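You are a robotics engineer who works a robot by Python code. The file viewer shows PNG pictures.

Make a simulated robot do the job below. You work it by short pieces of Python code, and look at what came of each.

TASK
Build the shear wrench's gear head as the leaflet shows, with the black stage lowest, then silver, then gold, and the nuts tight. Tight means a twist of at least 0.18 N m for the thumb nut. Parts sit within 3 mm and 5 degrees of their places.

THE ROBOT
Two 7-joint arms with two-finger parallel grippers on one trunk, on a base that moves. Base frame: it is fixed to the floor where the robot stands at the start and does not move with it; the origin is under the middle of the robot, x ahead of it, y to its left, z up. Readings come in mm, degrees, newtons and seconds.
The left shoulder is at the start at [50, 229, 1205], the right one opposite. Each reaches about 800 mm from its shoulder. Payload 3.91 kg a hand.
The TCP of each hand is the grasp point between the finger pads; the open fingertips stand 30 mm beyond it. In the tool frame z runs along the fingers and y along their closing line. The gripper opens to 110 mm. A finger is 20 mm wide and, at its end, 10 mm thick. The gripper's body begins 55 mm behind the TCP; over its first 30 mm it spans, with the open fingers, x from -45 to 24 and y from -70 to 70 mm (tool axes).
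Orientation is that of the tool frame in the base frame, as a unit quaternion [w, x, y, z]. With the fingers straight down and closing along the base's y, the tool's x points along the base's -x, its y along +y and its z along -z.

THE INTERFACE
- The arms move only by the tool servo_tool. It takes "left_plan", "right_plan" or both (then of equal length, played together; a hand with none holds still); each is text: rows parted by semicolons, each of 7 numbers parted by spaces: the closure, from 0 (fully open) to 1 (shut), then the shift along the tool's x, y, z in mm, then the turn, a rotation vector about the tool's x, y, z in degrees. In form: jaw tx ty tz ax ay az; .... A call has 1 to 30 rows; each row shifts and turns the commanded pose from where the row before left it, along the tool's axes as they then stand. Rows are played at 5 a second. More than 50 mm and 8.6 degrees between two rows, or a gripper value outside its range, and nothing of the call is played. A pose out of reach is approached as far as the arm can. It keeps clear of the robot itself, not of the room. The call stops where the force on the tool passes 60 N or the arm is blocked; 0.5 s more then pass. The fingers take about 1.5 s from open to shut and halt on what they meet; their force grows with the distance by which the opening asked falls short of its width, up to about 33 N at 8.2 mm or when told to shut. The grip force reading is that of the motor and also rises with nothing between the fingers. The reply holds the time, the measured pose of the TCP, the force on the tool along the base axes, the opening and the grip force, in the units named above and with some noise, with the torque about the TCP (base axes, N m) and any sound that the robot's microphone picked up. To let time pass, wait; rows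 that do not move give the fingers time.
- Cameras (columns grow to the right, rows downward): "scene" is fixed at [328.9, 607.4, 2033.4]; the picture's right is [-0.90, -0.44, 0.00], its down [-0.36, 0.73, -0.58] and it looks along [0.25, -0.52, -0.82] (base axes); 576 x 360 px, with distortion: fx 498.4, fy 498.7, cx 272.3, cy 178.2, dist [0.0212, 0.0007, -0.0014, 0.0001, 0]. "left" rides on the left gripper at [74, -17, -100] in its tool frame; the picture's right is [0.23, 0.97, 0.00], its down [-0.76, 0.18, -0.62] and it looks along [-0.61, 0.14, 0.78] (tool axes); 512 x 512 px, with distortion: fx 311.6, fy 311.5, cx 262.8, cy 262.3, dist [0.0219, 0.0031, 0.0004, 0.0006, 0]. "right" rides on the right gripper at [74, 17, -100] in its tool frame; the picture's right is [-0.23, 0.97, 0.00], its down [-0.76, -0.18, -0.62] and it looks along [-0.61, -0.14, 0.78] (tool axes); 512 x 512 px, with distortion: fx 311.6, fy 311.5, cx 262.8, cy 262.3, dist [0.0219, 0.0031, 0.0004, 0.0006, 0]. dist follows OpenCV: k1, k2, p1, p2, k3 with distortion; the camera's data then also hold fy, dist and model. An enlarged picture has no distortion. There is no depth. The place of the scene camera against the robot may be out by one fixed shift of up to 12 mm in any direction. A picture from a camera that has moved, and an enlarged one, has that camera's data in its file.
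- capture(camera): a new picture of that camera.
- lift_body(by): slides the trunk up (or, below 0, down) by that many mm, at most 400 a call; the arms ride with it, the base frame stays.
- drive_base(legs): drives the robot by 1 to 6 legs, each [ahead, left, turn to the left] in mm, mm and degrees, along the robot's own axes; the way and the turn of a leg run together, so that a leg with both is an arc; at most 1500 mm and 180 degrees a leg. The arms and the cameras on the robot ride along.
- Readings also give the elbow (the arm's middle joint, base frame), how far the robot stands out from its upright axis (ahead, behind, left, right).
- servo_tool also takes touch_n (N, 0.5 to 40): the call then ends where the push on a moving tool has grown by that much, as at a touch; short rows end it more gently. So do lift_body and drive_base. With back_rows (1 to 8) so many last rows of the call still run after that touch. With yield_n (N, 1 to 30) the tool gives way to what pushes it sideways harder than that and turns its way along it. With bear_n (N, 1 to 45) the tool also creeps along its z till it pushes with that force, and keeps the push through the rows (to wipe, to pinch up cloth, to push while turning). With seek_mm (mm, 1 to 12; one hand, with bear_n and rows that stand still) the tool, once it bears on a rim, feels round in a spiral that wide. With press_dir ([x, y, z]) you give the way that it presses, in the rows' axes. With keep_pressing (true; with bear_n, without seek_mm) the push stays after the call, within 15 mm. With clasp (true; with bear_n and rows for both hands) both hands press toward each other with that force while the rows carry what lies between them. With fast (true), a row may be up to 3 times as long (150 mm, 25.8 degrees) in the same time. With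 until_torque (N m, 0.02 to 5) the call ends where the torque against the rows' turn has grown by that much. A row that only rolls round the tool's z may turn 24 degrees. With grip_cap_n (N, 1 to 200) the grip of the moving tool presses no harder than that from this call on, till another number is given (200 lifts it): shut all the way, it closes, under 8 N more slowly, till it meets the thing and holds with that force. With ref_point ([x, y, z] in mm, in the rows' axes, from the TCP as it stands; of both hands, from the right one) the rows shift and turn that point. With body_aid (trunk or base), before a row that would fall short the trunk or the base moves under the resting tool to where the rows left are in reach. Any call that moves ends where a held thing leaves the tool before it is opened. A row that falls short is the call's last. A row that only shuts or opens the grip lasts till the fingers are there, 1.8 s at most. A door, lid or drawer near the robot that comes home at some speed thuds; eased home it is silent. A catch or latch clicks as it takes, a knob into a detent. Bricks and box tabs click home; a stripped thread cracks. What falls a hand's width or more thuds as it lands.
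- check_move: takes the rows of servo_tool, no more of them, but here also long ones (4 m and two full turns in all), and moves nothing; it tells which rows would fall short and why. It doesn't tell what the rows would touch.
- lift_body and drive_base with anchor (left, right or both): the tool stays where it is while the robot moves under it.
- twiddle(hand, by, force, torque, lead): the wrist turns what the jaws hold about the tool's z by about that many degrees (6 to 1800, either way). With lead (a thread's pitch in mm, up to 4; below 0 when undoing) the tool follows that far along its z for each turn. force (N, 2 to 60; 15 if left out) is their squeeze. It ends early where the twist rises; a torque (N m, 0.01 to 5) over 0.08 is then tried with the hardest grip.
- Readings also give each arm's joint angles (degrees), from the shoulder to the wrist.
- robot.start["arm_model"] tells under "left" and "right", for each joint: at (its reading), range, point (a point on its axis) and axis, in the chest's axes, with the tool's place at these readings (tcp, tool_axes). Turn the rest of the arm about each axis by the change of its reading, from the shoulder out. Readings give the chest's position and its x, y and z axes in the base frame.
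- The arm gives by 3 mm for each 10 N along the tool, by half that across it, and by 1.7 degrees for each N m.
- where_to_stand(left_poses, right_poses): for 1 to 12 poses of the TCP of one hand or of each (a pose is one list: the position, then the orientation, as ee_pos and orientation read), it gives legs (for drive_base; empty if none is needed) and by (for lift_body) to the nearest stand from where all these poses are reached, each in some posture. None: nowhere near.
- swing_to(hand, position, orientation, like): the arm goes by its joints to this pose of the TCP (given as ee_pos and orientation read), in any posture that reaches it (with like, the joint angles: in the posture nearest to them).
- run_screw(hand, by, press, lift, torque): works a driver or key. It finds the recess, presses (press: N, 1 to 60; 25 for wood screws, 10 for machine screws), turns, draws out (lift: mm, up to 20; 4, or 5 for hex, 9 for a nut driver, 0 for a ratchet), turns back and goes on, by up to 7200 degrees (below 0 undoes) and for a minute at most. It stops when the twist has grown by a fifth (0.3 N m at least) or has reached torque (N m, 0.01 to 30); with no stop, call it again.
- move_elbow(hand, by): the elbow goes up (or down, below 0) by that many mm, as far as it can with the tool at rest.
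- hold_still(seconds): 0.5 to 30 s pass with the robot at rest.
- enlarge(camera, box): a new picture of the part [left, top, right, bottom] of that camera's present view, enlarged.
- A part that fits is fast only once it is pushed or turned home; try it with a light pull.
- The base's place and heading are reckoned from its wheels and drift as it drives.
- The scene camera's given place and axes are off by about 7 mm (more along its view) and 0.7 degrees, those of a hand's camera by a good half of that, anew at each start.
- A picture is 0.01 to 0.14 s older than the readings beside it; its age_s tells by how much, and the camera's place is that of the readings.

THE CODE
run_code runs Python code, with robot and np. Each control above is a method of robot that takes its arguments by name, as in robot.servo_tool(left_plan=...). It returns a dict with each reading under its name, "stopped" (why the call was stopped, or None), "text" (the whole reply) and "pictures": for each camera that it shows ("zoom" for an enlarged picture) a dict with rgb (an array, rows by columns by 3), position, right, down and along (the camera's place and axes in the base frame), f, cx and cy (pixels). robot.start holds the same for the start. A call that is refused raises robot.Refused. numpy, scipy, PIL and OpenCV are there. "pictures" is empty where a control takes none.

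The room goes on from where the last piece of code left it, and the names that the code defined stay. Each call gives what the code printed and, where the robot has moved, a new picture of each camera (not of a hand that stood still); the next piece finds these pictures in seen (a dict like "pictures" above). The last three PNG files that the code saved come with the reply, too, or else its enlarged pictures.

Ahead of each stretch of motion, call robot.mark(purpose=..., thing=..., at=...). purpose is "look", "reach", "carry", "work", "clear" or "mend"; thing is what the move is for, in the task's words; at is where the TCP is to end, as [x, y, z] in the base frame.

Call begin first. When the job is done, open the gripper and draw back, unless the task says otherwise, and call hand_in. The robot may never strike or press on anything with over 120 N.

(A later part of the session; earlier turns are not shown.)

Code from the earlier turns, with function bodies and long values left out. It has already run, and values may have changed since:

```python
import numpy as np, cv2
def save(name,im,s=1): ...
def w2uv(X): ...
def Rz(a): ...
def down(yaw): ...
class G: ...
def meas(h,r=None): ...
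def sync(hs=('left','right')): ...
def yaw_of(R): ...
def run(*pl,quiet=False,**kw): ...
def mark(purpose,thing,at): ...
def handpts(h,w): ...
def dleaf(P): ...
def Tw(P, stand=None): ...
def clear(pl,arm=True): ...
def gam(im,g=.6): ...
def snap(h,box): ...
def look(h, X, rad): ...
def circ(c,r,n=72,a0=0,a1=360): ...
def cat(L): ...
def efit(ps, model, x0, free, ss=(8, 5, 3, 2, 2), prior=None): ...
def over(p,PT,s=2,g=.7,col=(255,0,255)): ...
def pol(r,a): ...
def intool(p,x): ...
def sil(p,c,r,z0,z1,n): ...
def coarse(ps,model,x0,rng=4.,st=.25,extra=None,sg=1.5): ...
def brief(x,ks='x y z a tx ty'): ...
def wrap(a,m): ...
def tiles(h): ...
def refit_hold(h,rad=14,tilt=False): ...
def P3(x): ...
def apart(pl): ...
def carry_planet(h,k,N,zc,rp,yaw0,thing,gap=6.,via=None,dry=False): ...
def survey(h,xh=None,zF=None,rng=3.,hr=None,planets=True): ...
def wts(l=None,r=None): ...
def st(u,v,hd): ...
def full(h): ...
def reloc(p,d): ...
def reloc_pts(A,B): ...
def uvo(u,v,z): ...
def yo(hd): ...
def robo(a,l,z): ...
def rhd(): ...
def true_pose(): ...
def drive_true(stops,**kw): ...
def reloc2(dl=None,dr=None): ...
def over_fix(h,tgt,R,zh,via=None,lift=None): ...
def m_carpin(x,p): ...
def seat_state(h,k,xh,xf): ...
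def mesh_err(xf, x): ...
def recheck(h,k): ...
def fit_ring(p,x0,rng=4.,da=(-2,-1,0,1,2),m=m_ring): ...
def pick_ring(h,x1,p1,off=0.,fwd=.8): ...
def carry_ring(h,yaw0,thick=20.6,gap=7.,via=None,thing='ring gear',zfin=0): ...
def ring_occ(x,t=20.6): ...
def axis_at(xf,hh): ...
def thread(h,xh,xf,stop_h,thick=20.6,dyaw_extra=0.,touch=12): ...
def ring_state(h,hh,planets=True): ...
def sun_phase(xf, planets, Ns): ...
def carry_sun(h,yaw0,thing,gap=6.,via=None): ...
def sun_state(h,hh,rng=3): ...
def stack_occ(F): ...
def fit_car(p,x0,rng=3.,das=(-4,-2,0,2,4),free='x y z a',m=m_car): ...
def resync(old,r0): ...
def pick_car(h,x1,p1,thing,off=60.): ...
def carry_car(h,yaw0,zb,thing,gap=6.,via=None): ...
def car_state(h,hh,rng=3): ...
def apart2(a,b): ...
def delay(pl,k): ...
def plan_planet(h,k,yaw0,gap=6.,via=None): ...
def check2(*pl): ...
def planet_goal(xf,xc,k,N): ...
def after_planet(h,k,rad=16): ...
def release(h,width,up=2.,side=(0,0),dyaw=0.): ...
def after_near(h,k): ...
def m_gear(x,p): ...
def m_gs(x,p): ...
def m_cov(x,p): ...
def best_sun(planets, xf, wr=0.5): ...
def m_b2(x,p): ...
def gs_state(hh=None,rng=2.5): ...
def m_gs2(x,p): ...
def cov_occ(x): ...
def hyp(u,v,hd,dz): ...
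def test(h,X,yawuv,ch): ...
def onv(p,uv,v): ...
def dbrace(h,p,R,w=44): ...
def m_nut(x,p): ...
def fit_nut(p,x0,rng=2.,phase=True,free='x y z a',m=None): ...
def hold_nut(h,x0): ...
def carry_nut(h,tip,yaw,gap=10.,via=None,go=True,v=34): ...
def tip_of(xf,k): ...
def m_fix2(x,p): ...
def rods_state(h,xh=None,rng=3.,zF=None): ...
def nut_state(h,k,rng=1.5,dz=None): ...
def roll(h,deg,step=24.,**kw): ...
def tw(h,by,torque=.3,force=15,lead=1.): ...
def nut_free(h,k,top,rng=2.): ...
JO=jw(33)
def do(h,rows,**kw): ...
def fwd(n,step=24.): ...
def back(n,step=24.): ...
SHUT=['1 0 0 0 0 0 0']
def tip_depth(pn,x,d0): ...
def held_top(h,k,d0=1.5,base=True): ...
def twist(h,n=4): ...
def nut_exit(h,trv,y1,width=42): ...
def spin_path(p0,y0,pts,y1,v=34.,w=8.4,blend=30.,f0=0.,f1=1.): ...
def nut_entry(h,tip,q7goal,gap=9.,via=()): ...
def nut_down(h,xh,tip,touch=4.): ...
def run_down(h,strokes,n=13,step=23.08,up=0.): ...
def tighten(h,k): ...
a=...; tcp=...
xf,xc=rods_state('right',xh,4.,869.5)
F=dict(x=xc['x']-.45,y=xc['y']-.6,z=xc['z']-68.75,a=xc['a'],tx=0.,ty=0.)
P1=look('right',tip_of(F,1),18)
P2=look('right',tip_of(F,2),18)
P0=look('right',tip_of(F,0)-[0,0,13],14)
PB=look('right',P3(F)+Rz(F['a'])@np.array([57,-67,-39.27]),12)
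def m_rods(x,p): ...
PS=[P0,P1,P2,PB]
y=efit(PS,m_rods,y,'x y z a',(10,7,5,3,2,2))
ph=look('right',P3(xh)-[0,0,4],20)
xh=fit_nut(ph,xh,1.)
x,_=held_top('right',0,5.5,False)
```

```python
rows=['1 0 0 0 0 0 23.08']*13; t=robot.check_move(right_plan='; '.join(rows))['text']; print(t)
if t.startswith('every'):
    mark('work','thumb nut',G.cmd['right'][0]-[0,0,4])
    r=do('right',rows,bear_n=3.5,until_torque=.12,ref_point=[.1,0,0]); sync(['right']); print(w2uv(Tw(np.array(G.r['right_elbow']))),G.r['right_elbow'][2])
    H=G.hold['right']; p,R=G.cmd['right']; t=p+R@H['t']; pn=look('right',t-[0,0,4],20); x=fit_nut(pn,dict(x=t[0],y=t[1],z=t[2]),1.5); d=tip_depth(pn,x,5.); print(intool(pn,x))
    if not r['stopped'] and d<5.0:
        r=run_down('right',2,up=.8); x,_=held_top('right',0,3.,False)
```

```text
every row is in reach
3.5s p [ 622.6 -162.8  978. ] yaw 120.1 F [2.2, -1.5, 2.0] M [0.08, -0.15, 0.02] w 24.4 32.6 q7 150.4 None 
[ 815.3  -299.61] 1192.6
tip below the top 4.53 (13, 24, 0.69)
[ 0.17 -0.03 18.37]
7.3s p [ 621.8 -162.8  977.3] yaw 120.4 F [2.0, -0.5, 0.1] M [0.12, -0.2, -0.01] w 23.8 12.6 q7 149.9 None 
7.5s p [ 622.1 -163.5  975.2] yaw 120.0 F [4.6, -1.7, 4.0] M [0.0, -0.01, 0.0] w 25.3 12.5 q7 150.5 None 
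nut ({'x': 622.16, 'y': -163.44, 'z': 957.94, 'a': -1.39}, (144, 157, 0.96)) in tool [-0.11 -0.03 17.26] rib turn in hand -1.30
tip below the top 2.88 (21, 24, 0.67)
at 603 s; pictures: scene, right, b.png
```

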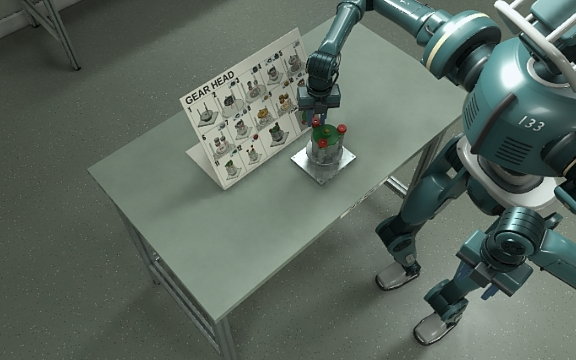

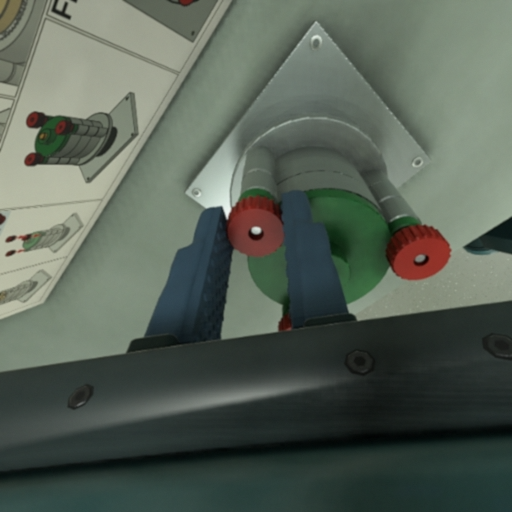

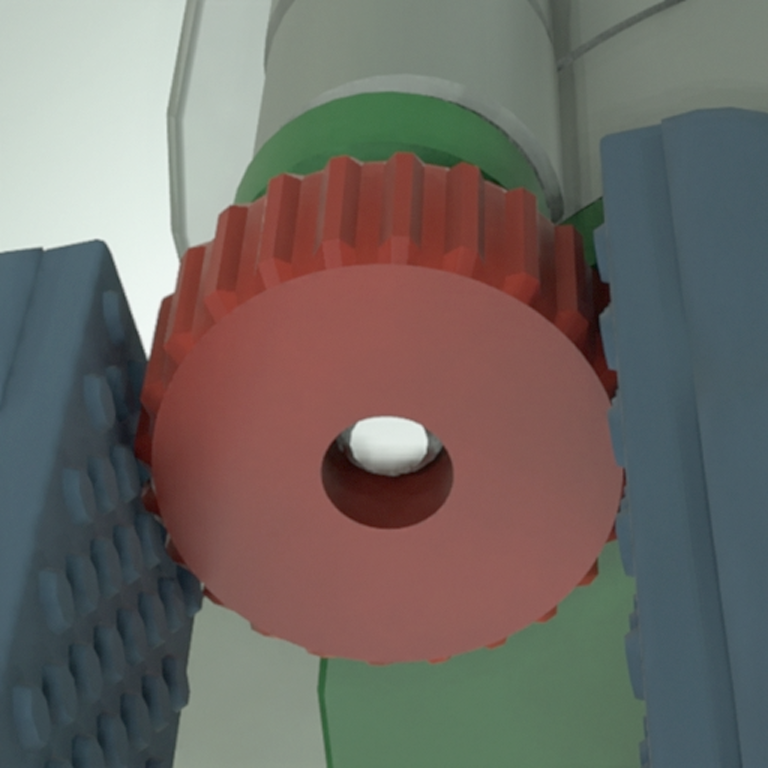

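```python
r=run_down('right',2,up=.8); x,_=held_top('right',0,1.5,False)
if r['stopped'] and G.r['right_joint angles'][6]<128:
    h='right'; r=do(h,SHUT*2,grip_cap_n=200); y0=yaw_of(meas(h)[1])
    r=do(h,['1 0 0 0 0 0 2']*18,until_torque=.27); print('turned %.1f'%wrap(y0-yaw_of(meas(h)[1]),360)); M=[]
    for i in range(4):
        if G.r['right_joint angles'][6]>165: break
        r=do(h,['1 0 0 0 0 0 1.5']*2); M.append(r['right_moment'][2])
        if len(M)>=2 and np.mean(M[-2:])>=.29 or r['stopped'] or M[-1]>.4: break
    sync([h]); x,_=held_top('right',0,1.5,False)
```

```text
7.7s p [ 622.4 -163.1  974.5] yaw 120.1 F [4.0, 1.3, 3.1] M [-0.02, -0.02, 0.02] w 24.7 15.9 q7 150.5 None 
7.1s p [ 622.5 -163.8  974.4] yaw 173.0 F [-0.2, 0.8, 0.6] M [0.06, -0.01, -0.11] w 23.8 12.8 q7 97.2 stopped in row 28 (right hand): the torque grew by the amount asked; the commanded pose is now the measured one 
nut ({'x': 622.69, 'y': -163.85, 'z': 957.4, 'a': 4.5}, (126, 157, 0.92)) in tool [ 0.15  0.02 17.  ] rib turn in hand -3.25
tip below the top 1.50 (24, 24, 0.83)
0.5s p [ 622.6 -163.8  974.4] yaw 173.0 F [-0.5, -0.9, -0.2] M [-0.05, -0.12, 0.01] w 23.4 31.8 q7 97.2 None 
6.0s p [ 622.5 -163.9  974.3] yaw 149.1 F [-0.7, -0.3, 0.8] M [-0.15, -0.17, -0.17] w 23.4 31.2 q7 121.2 stopped in row 13 (right hand): the torque grew by the amount asked; the commanded pose is now the measured one 
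turned 23.9
0.8s p [ 622.5 -163.9  974.3] yaw 147.1 F [-0.1, -1.3, -0.1] M [0.23, -0.11, 0.22] w 23.4 31.5 q7 123.3 None 
0.6s p [ 622.5 -163.9  974.3] yaw 144.1 F [0.6, 0.2, -0.5] M [-0.19, 0.09, 0.34] w 23.4 31.7 q7 126.2 None 
0.8s p [ 622.5 -163.9  974.3] yaw 141.4 F [-0.2, -2.0, 0.3] M [0.1, -0.18, 0.34] w 23.4 31.7 q7 129.1 None 
nut ({'x': 622.68, 'y': -164.06, 'z': 957.28, 'a': 4.09}, (128, 157, 0.97)) in tool [ 0.15  0.01 17.02] rib turn in hand -2.00
tip below the top 1.43 (24, 24, 0.92)
at 627 s; pictures: scene, right, b.png
```

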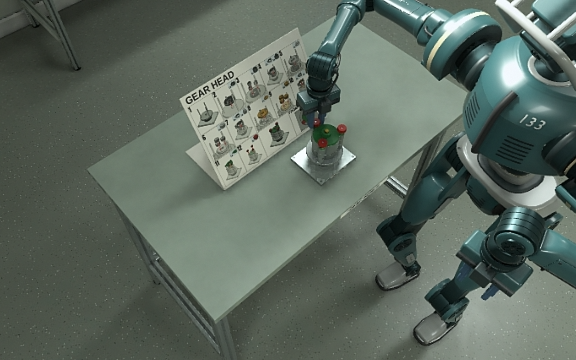

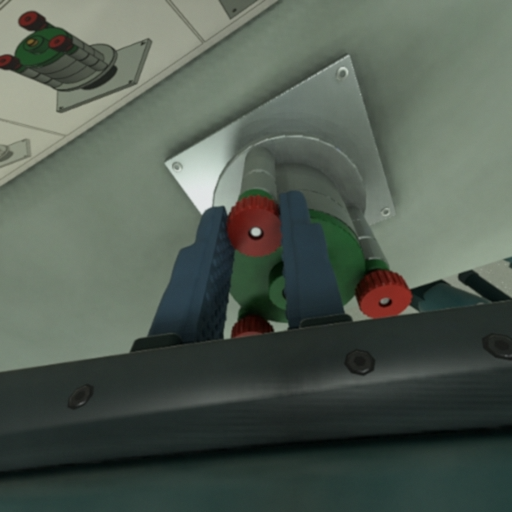

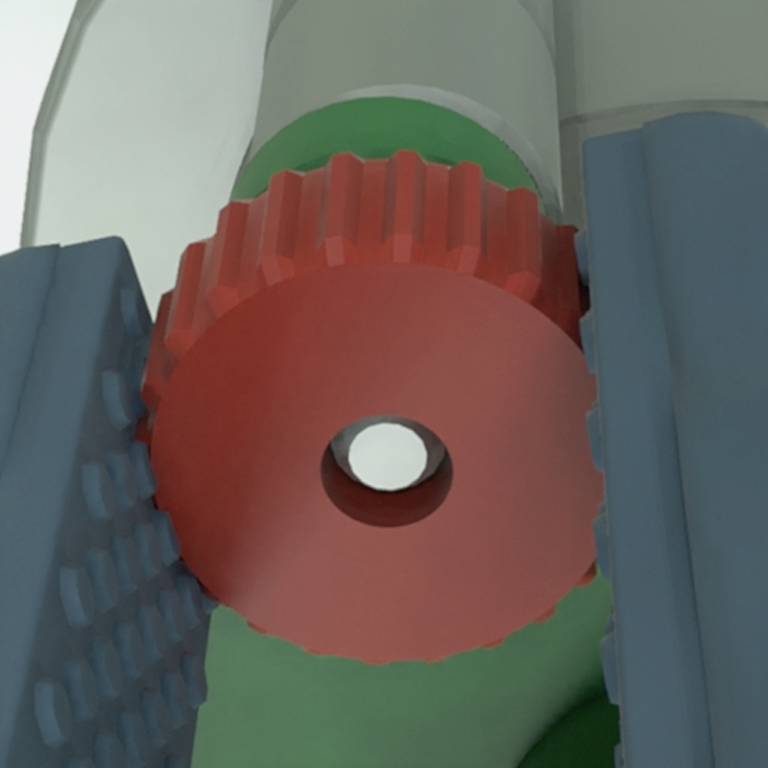

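```python
G.nuts=[0,1,2]; trv=uvo(590,10,1130); mark('clear','thumb nut',trv)
r=do('right',['%.4f 0 0 0 0 0 0'%JO]); G.jaw['right']=JO; sync()
p0,R0=G.cmd['right']; y0=yaw_of(R0)
ps=[(p0+[0,0,10],down(y0)),(p0+[0,0,32],down(y0))]+spin_path(p0+[0,0,32],y0,[np.r_[p0[:2]+(trv-p0)[:2]*.25,p0[2]+90],trv],y0+40,v=28)
b=dict(h='right',poses=ps,jaws=[JO]*3+[0.]*(len(ps)-3)); a=dict(h='left',poses=[G.cmd['left']]*len(ps),jaws=[G.jaw['left']]*3+[0.]*(len(ps)-3))
clear(b)
if check2(a,b): run(a,b)
z=snap('scene',[295,110,355,170]); save('b.png',gam(z['rgb'],.7),2)
```

```text
0.5s p [ 622.5 -163.9  974.3] yaw 140.7 F [-0.4, -1.0, 0.4] M [-0.01, -0.01, 0.01] w 33.2 0.0 q7 129.7 None 
right clear: hand-leaflet 81 arm-leaflet 106 hand-base 0 ik err 0.3 q [ 77.  61. -53. 128. -78. 114. 120.]
10 rows: every row is in reach
left p [ 148.7  234.3 1143.9] uv [ 53.9 272.2] yaw 68.40 tilt [0.06 0.32] F [-1.6, -0.1, -0.6] M [-0.01, 0.02, -0.03] w 109.5 0.1 | cmd-p [-0.1  0.1 -0.4] q [ 107   60  -85  118  -73  103 -104] stop None
right p [ 523.9  -88.5 1130.4] uv [520.4 106.9] yaw -179.31 tilt [0.11 0.23] F [-0.1, 0.7, 0.5] M [-0.02, 0.03, 0.0] w 110.1 0.1 | cmd-p [-0.66 -1.88 -0.4 ] q [ 85  62 -59 127 -76 112 120] stop None
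at 630 s; pictures: scene, right, left, b.png
```

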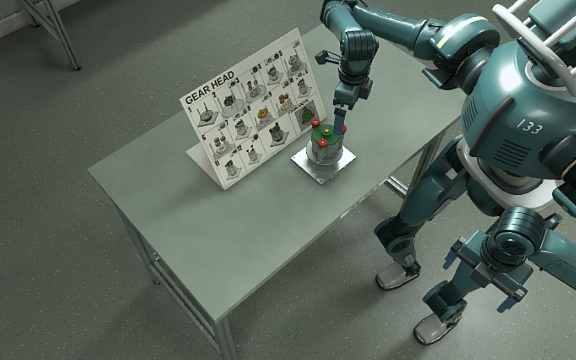

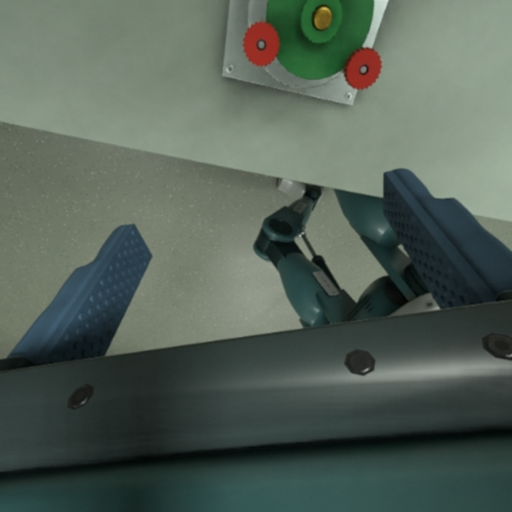

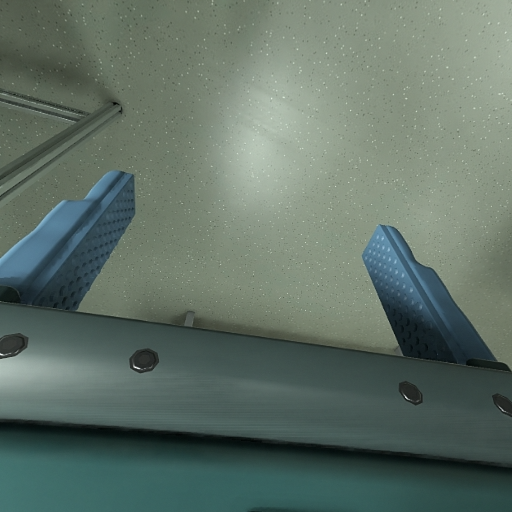

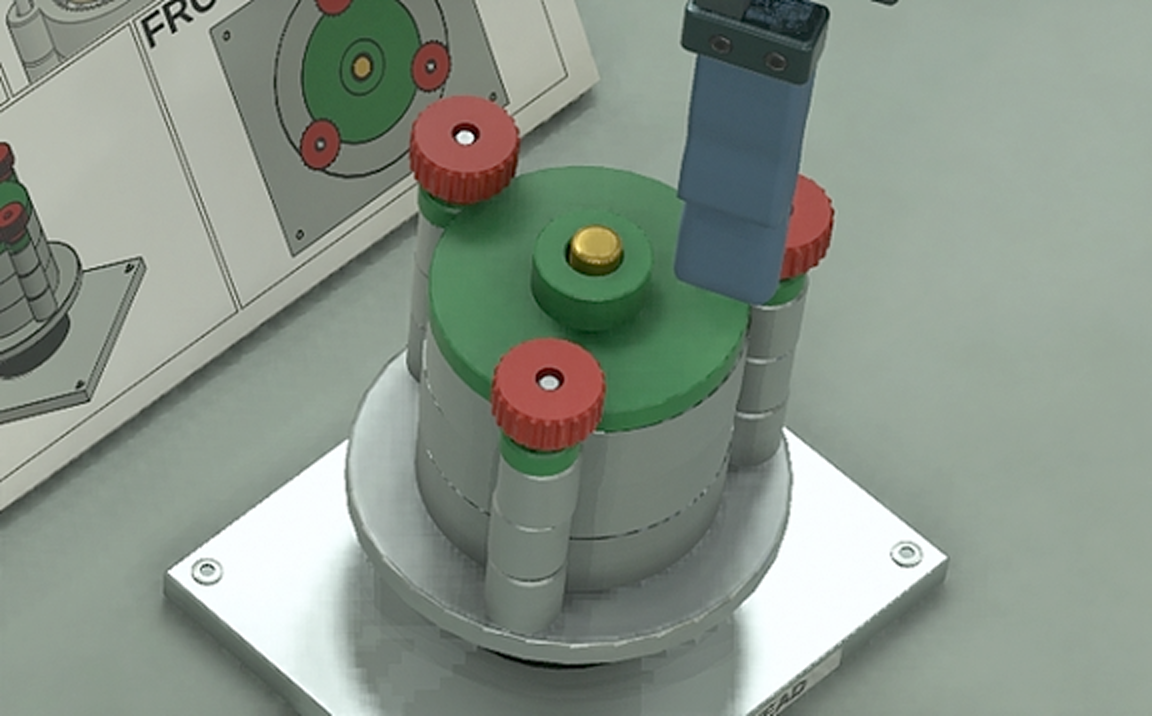

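```python
F=dict(G.Fh['right']); X={}
for k in (1,2):
    t=tip_of(F,k)+[0,0,1.45]; pn=look('right',t,22); x=fit_nut(pn,dict(x=t[0],y=t[1],z=t[2]),4.); X[k]=x; print(k,brief(x))
d=P3(X[1])-P3(X[2]); ab=np.degrees(np.arctan2(d[1],d[0]))-90; print('base turn',ab,'nut spacing',np.linalg.norm(d))
print('first nut ribs now %.1f, after tightening %.1f'%(wrap(X[2]['a']-ab,15),wrap(-6.64+25.05,15)),'| second now %.1f, after tightening %.1f'%(wrap(X[1]['a']-ab,15),wrap(2.69+25.1,15)))
cen=(P3(X[1])+P3(X[2]))/2+pol(22,ab); ps=look('right',cen,30); save('a.png',gam(ps['rgb'],.8),1.5)
ms=lambda x,p:circ(P3(x),5.97,48)
s=efit(ps,ms,coarse(ps,ms,dict(x=cen[0],y=cen[1],z=cen[2]-2.6),1.5,.15),'x y',(4,3,2)); print('shaft off',(P3(s)-cen).round(2),s['_q'])
z=snap('scene',[70,0,490,330]); save('b.png',gam(z['rgb'],.8),2)
```

```text
1 ({'x': 578.17, 'y': -102.3, 'z': 956.93, 'a': 3.93}, (155, 157, 0.88))
2 ({'x': 547.63, 'y': -172.19, 'z': 956.46, 'a': -4.78}, (150, 157, 0.92))
base turn -23.598442492468095 nut spacing 76.27269952600025
first nut ribs now 3.8, after tightening 3.4 | second now -2.5, after tightening -2.2
shaft off [ 0.13 -0.02 -2.6 ] (48, 48, 0.98)
at 630 s; pictures: a.png, b.png
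```

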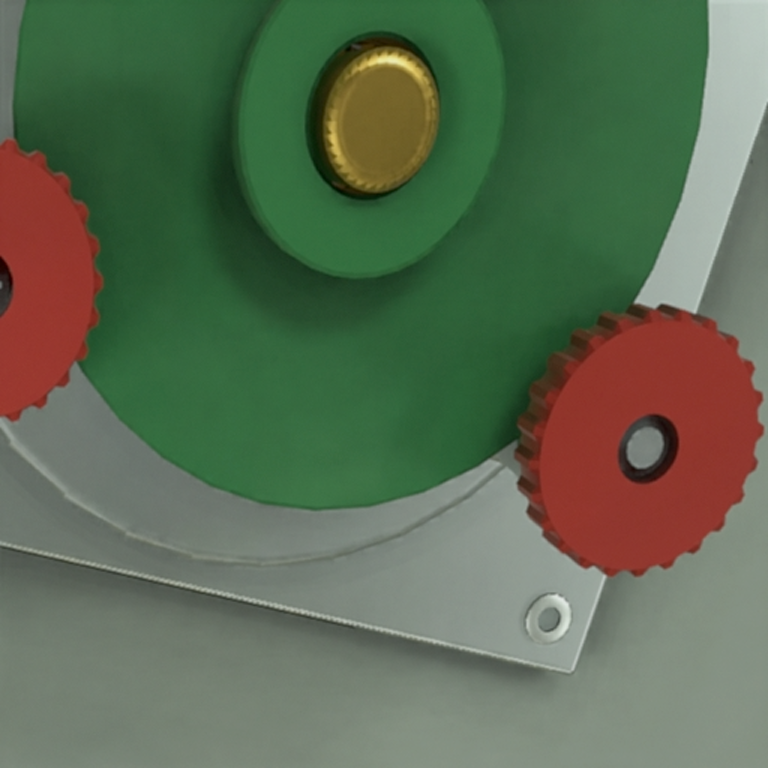

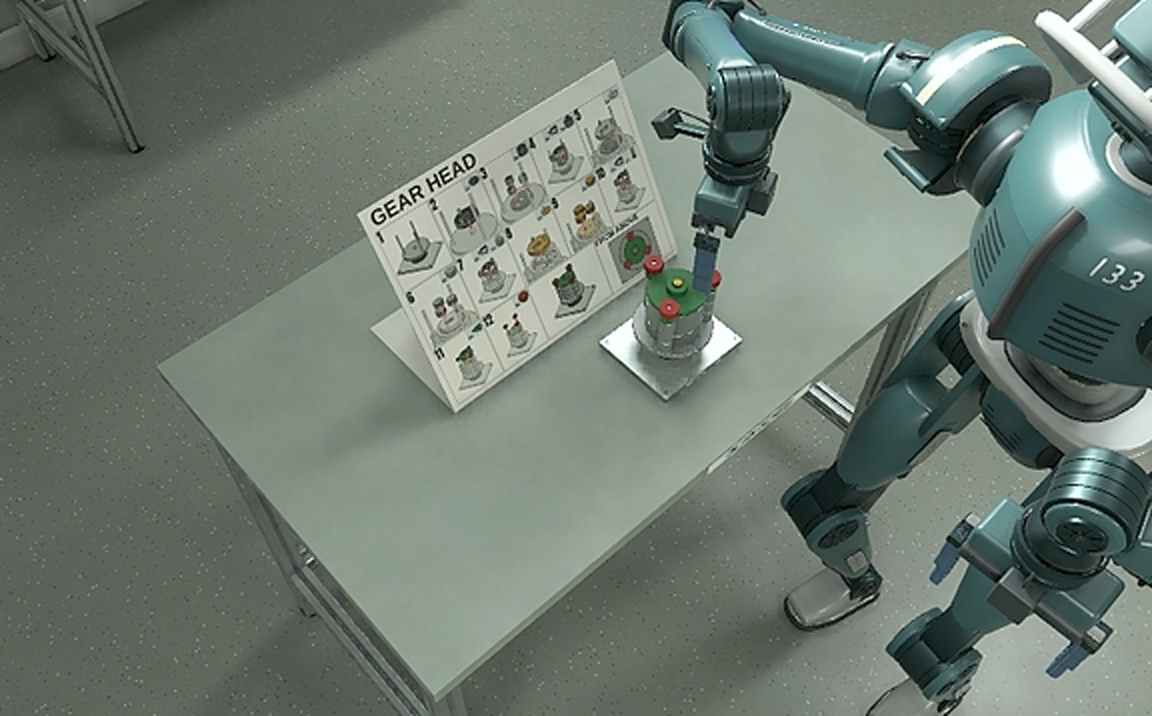

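Request:
hand_in()

```text
Handed in.
```

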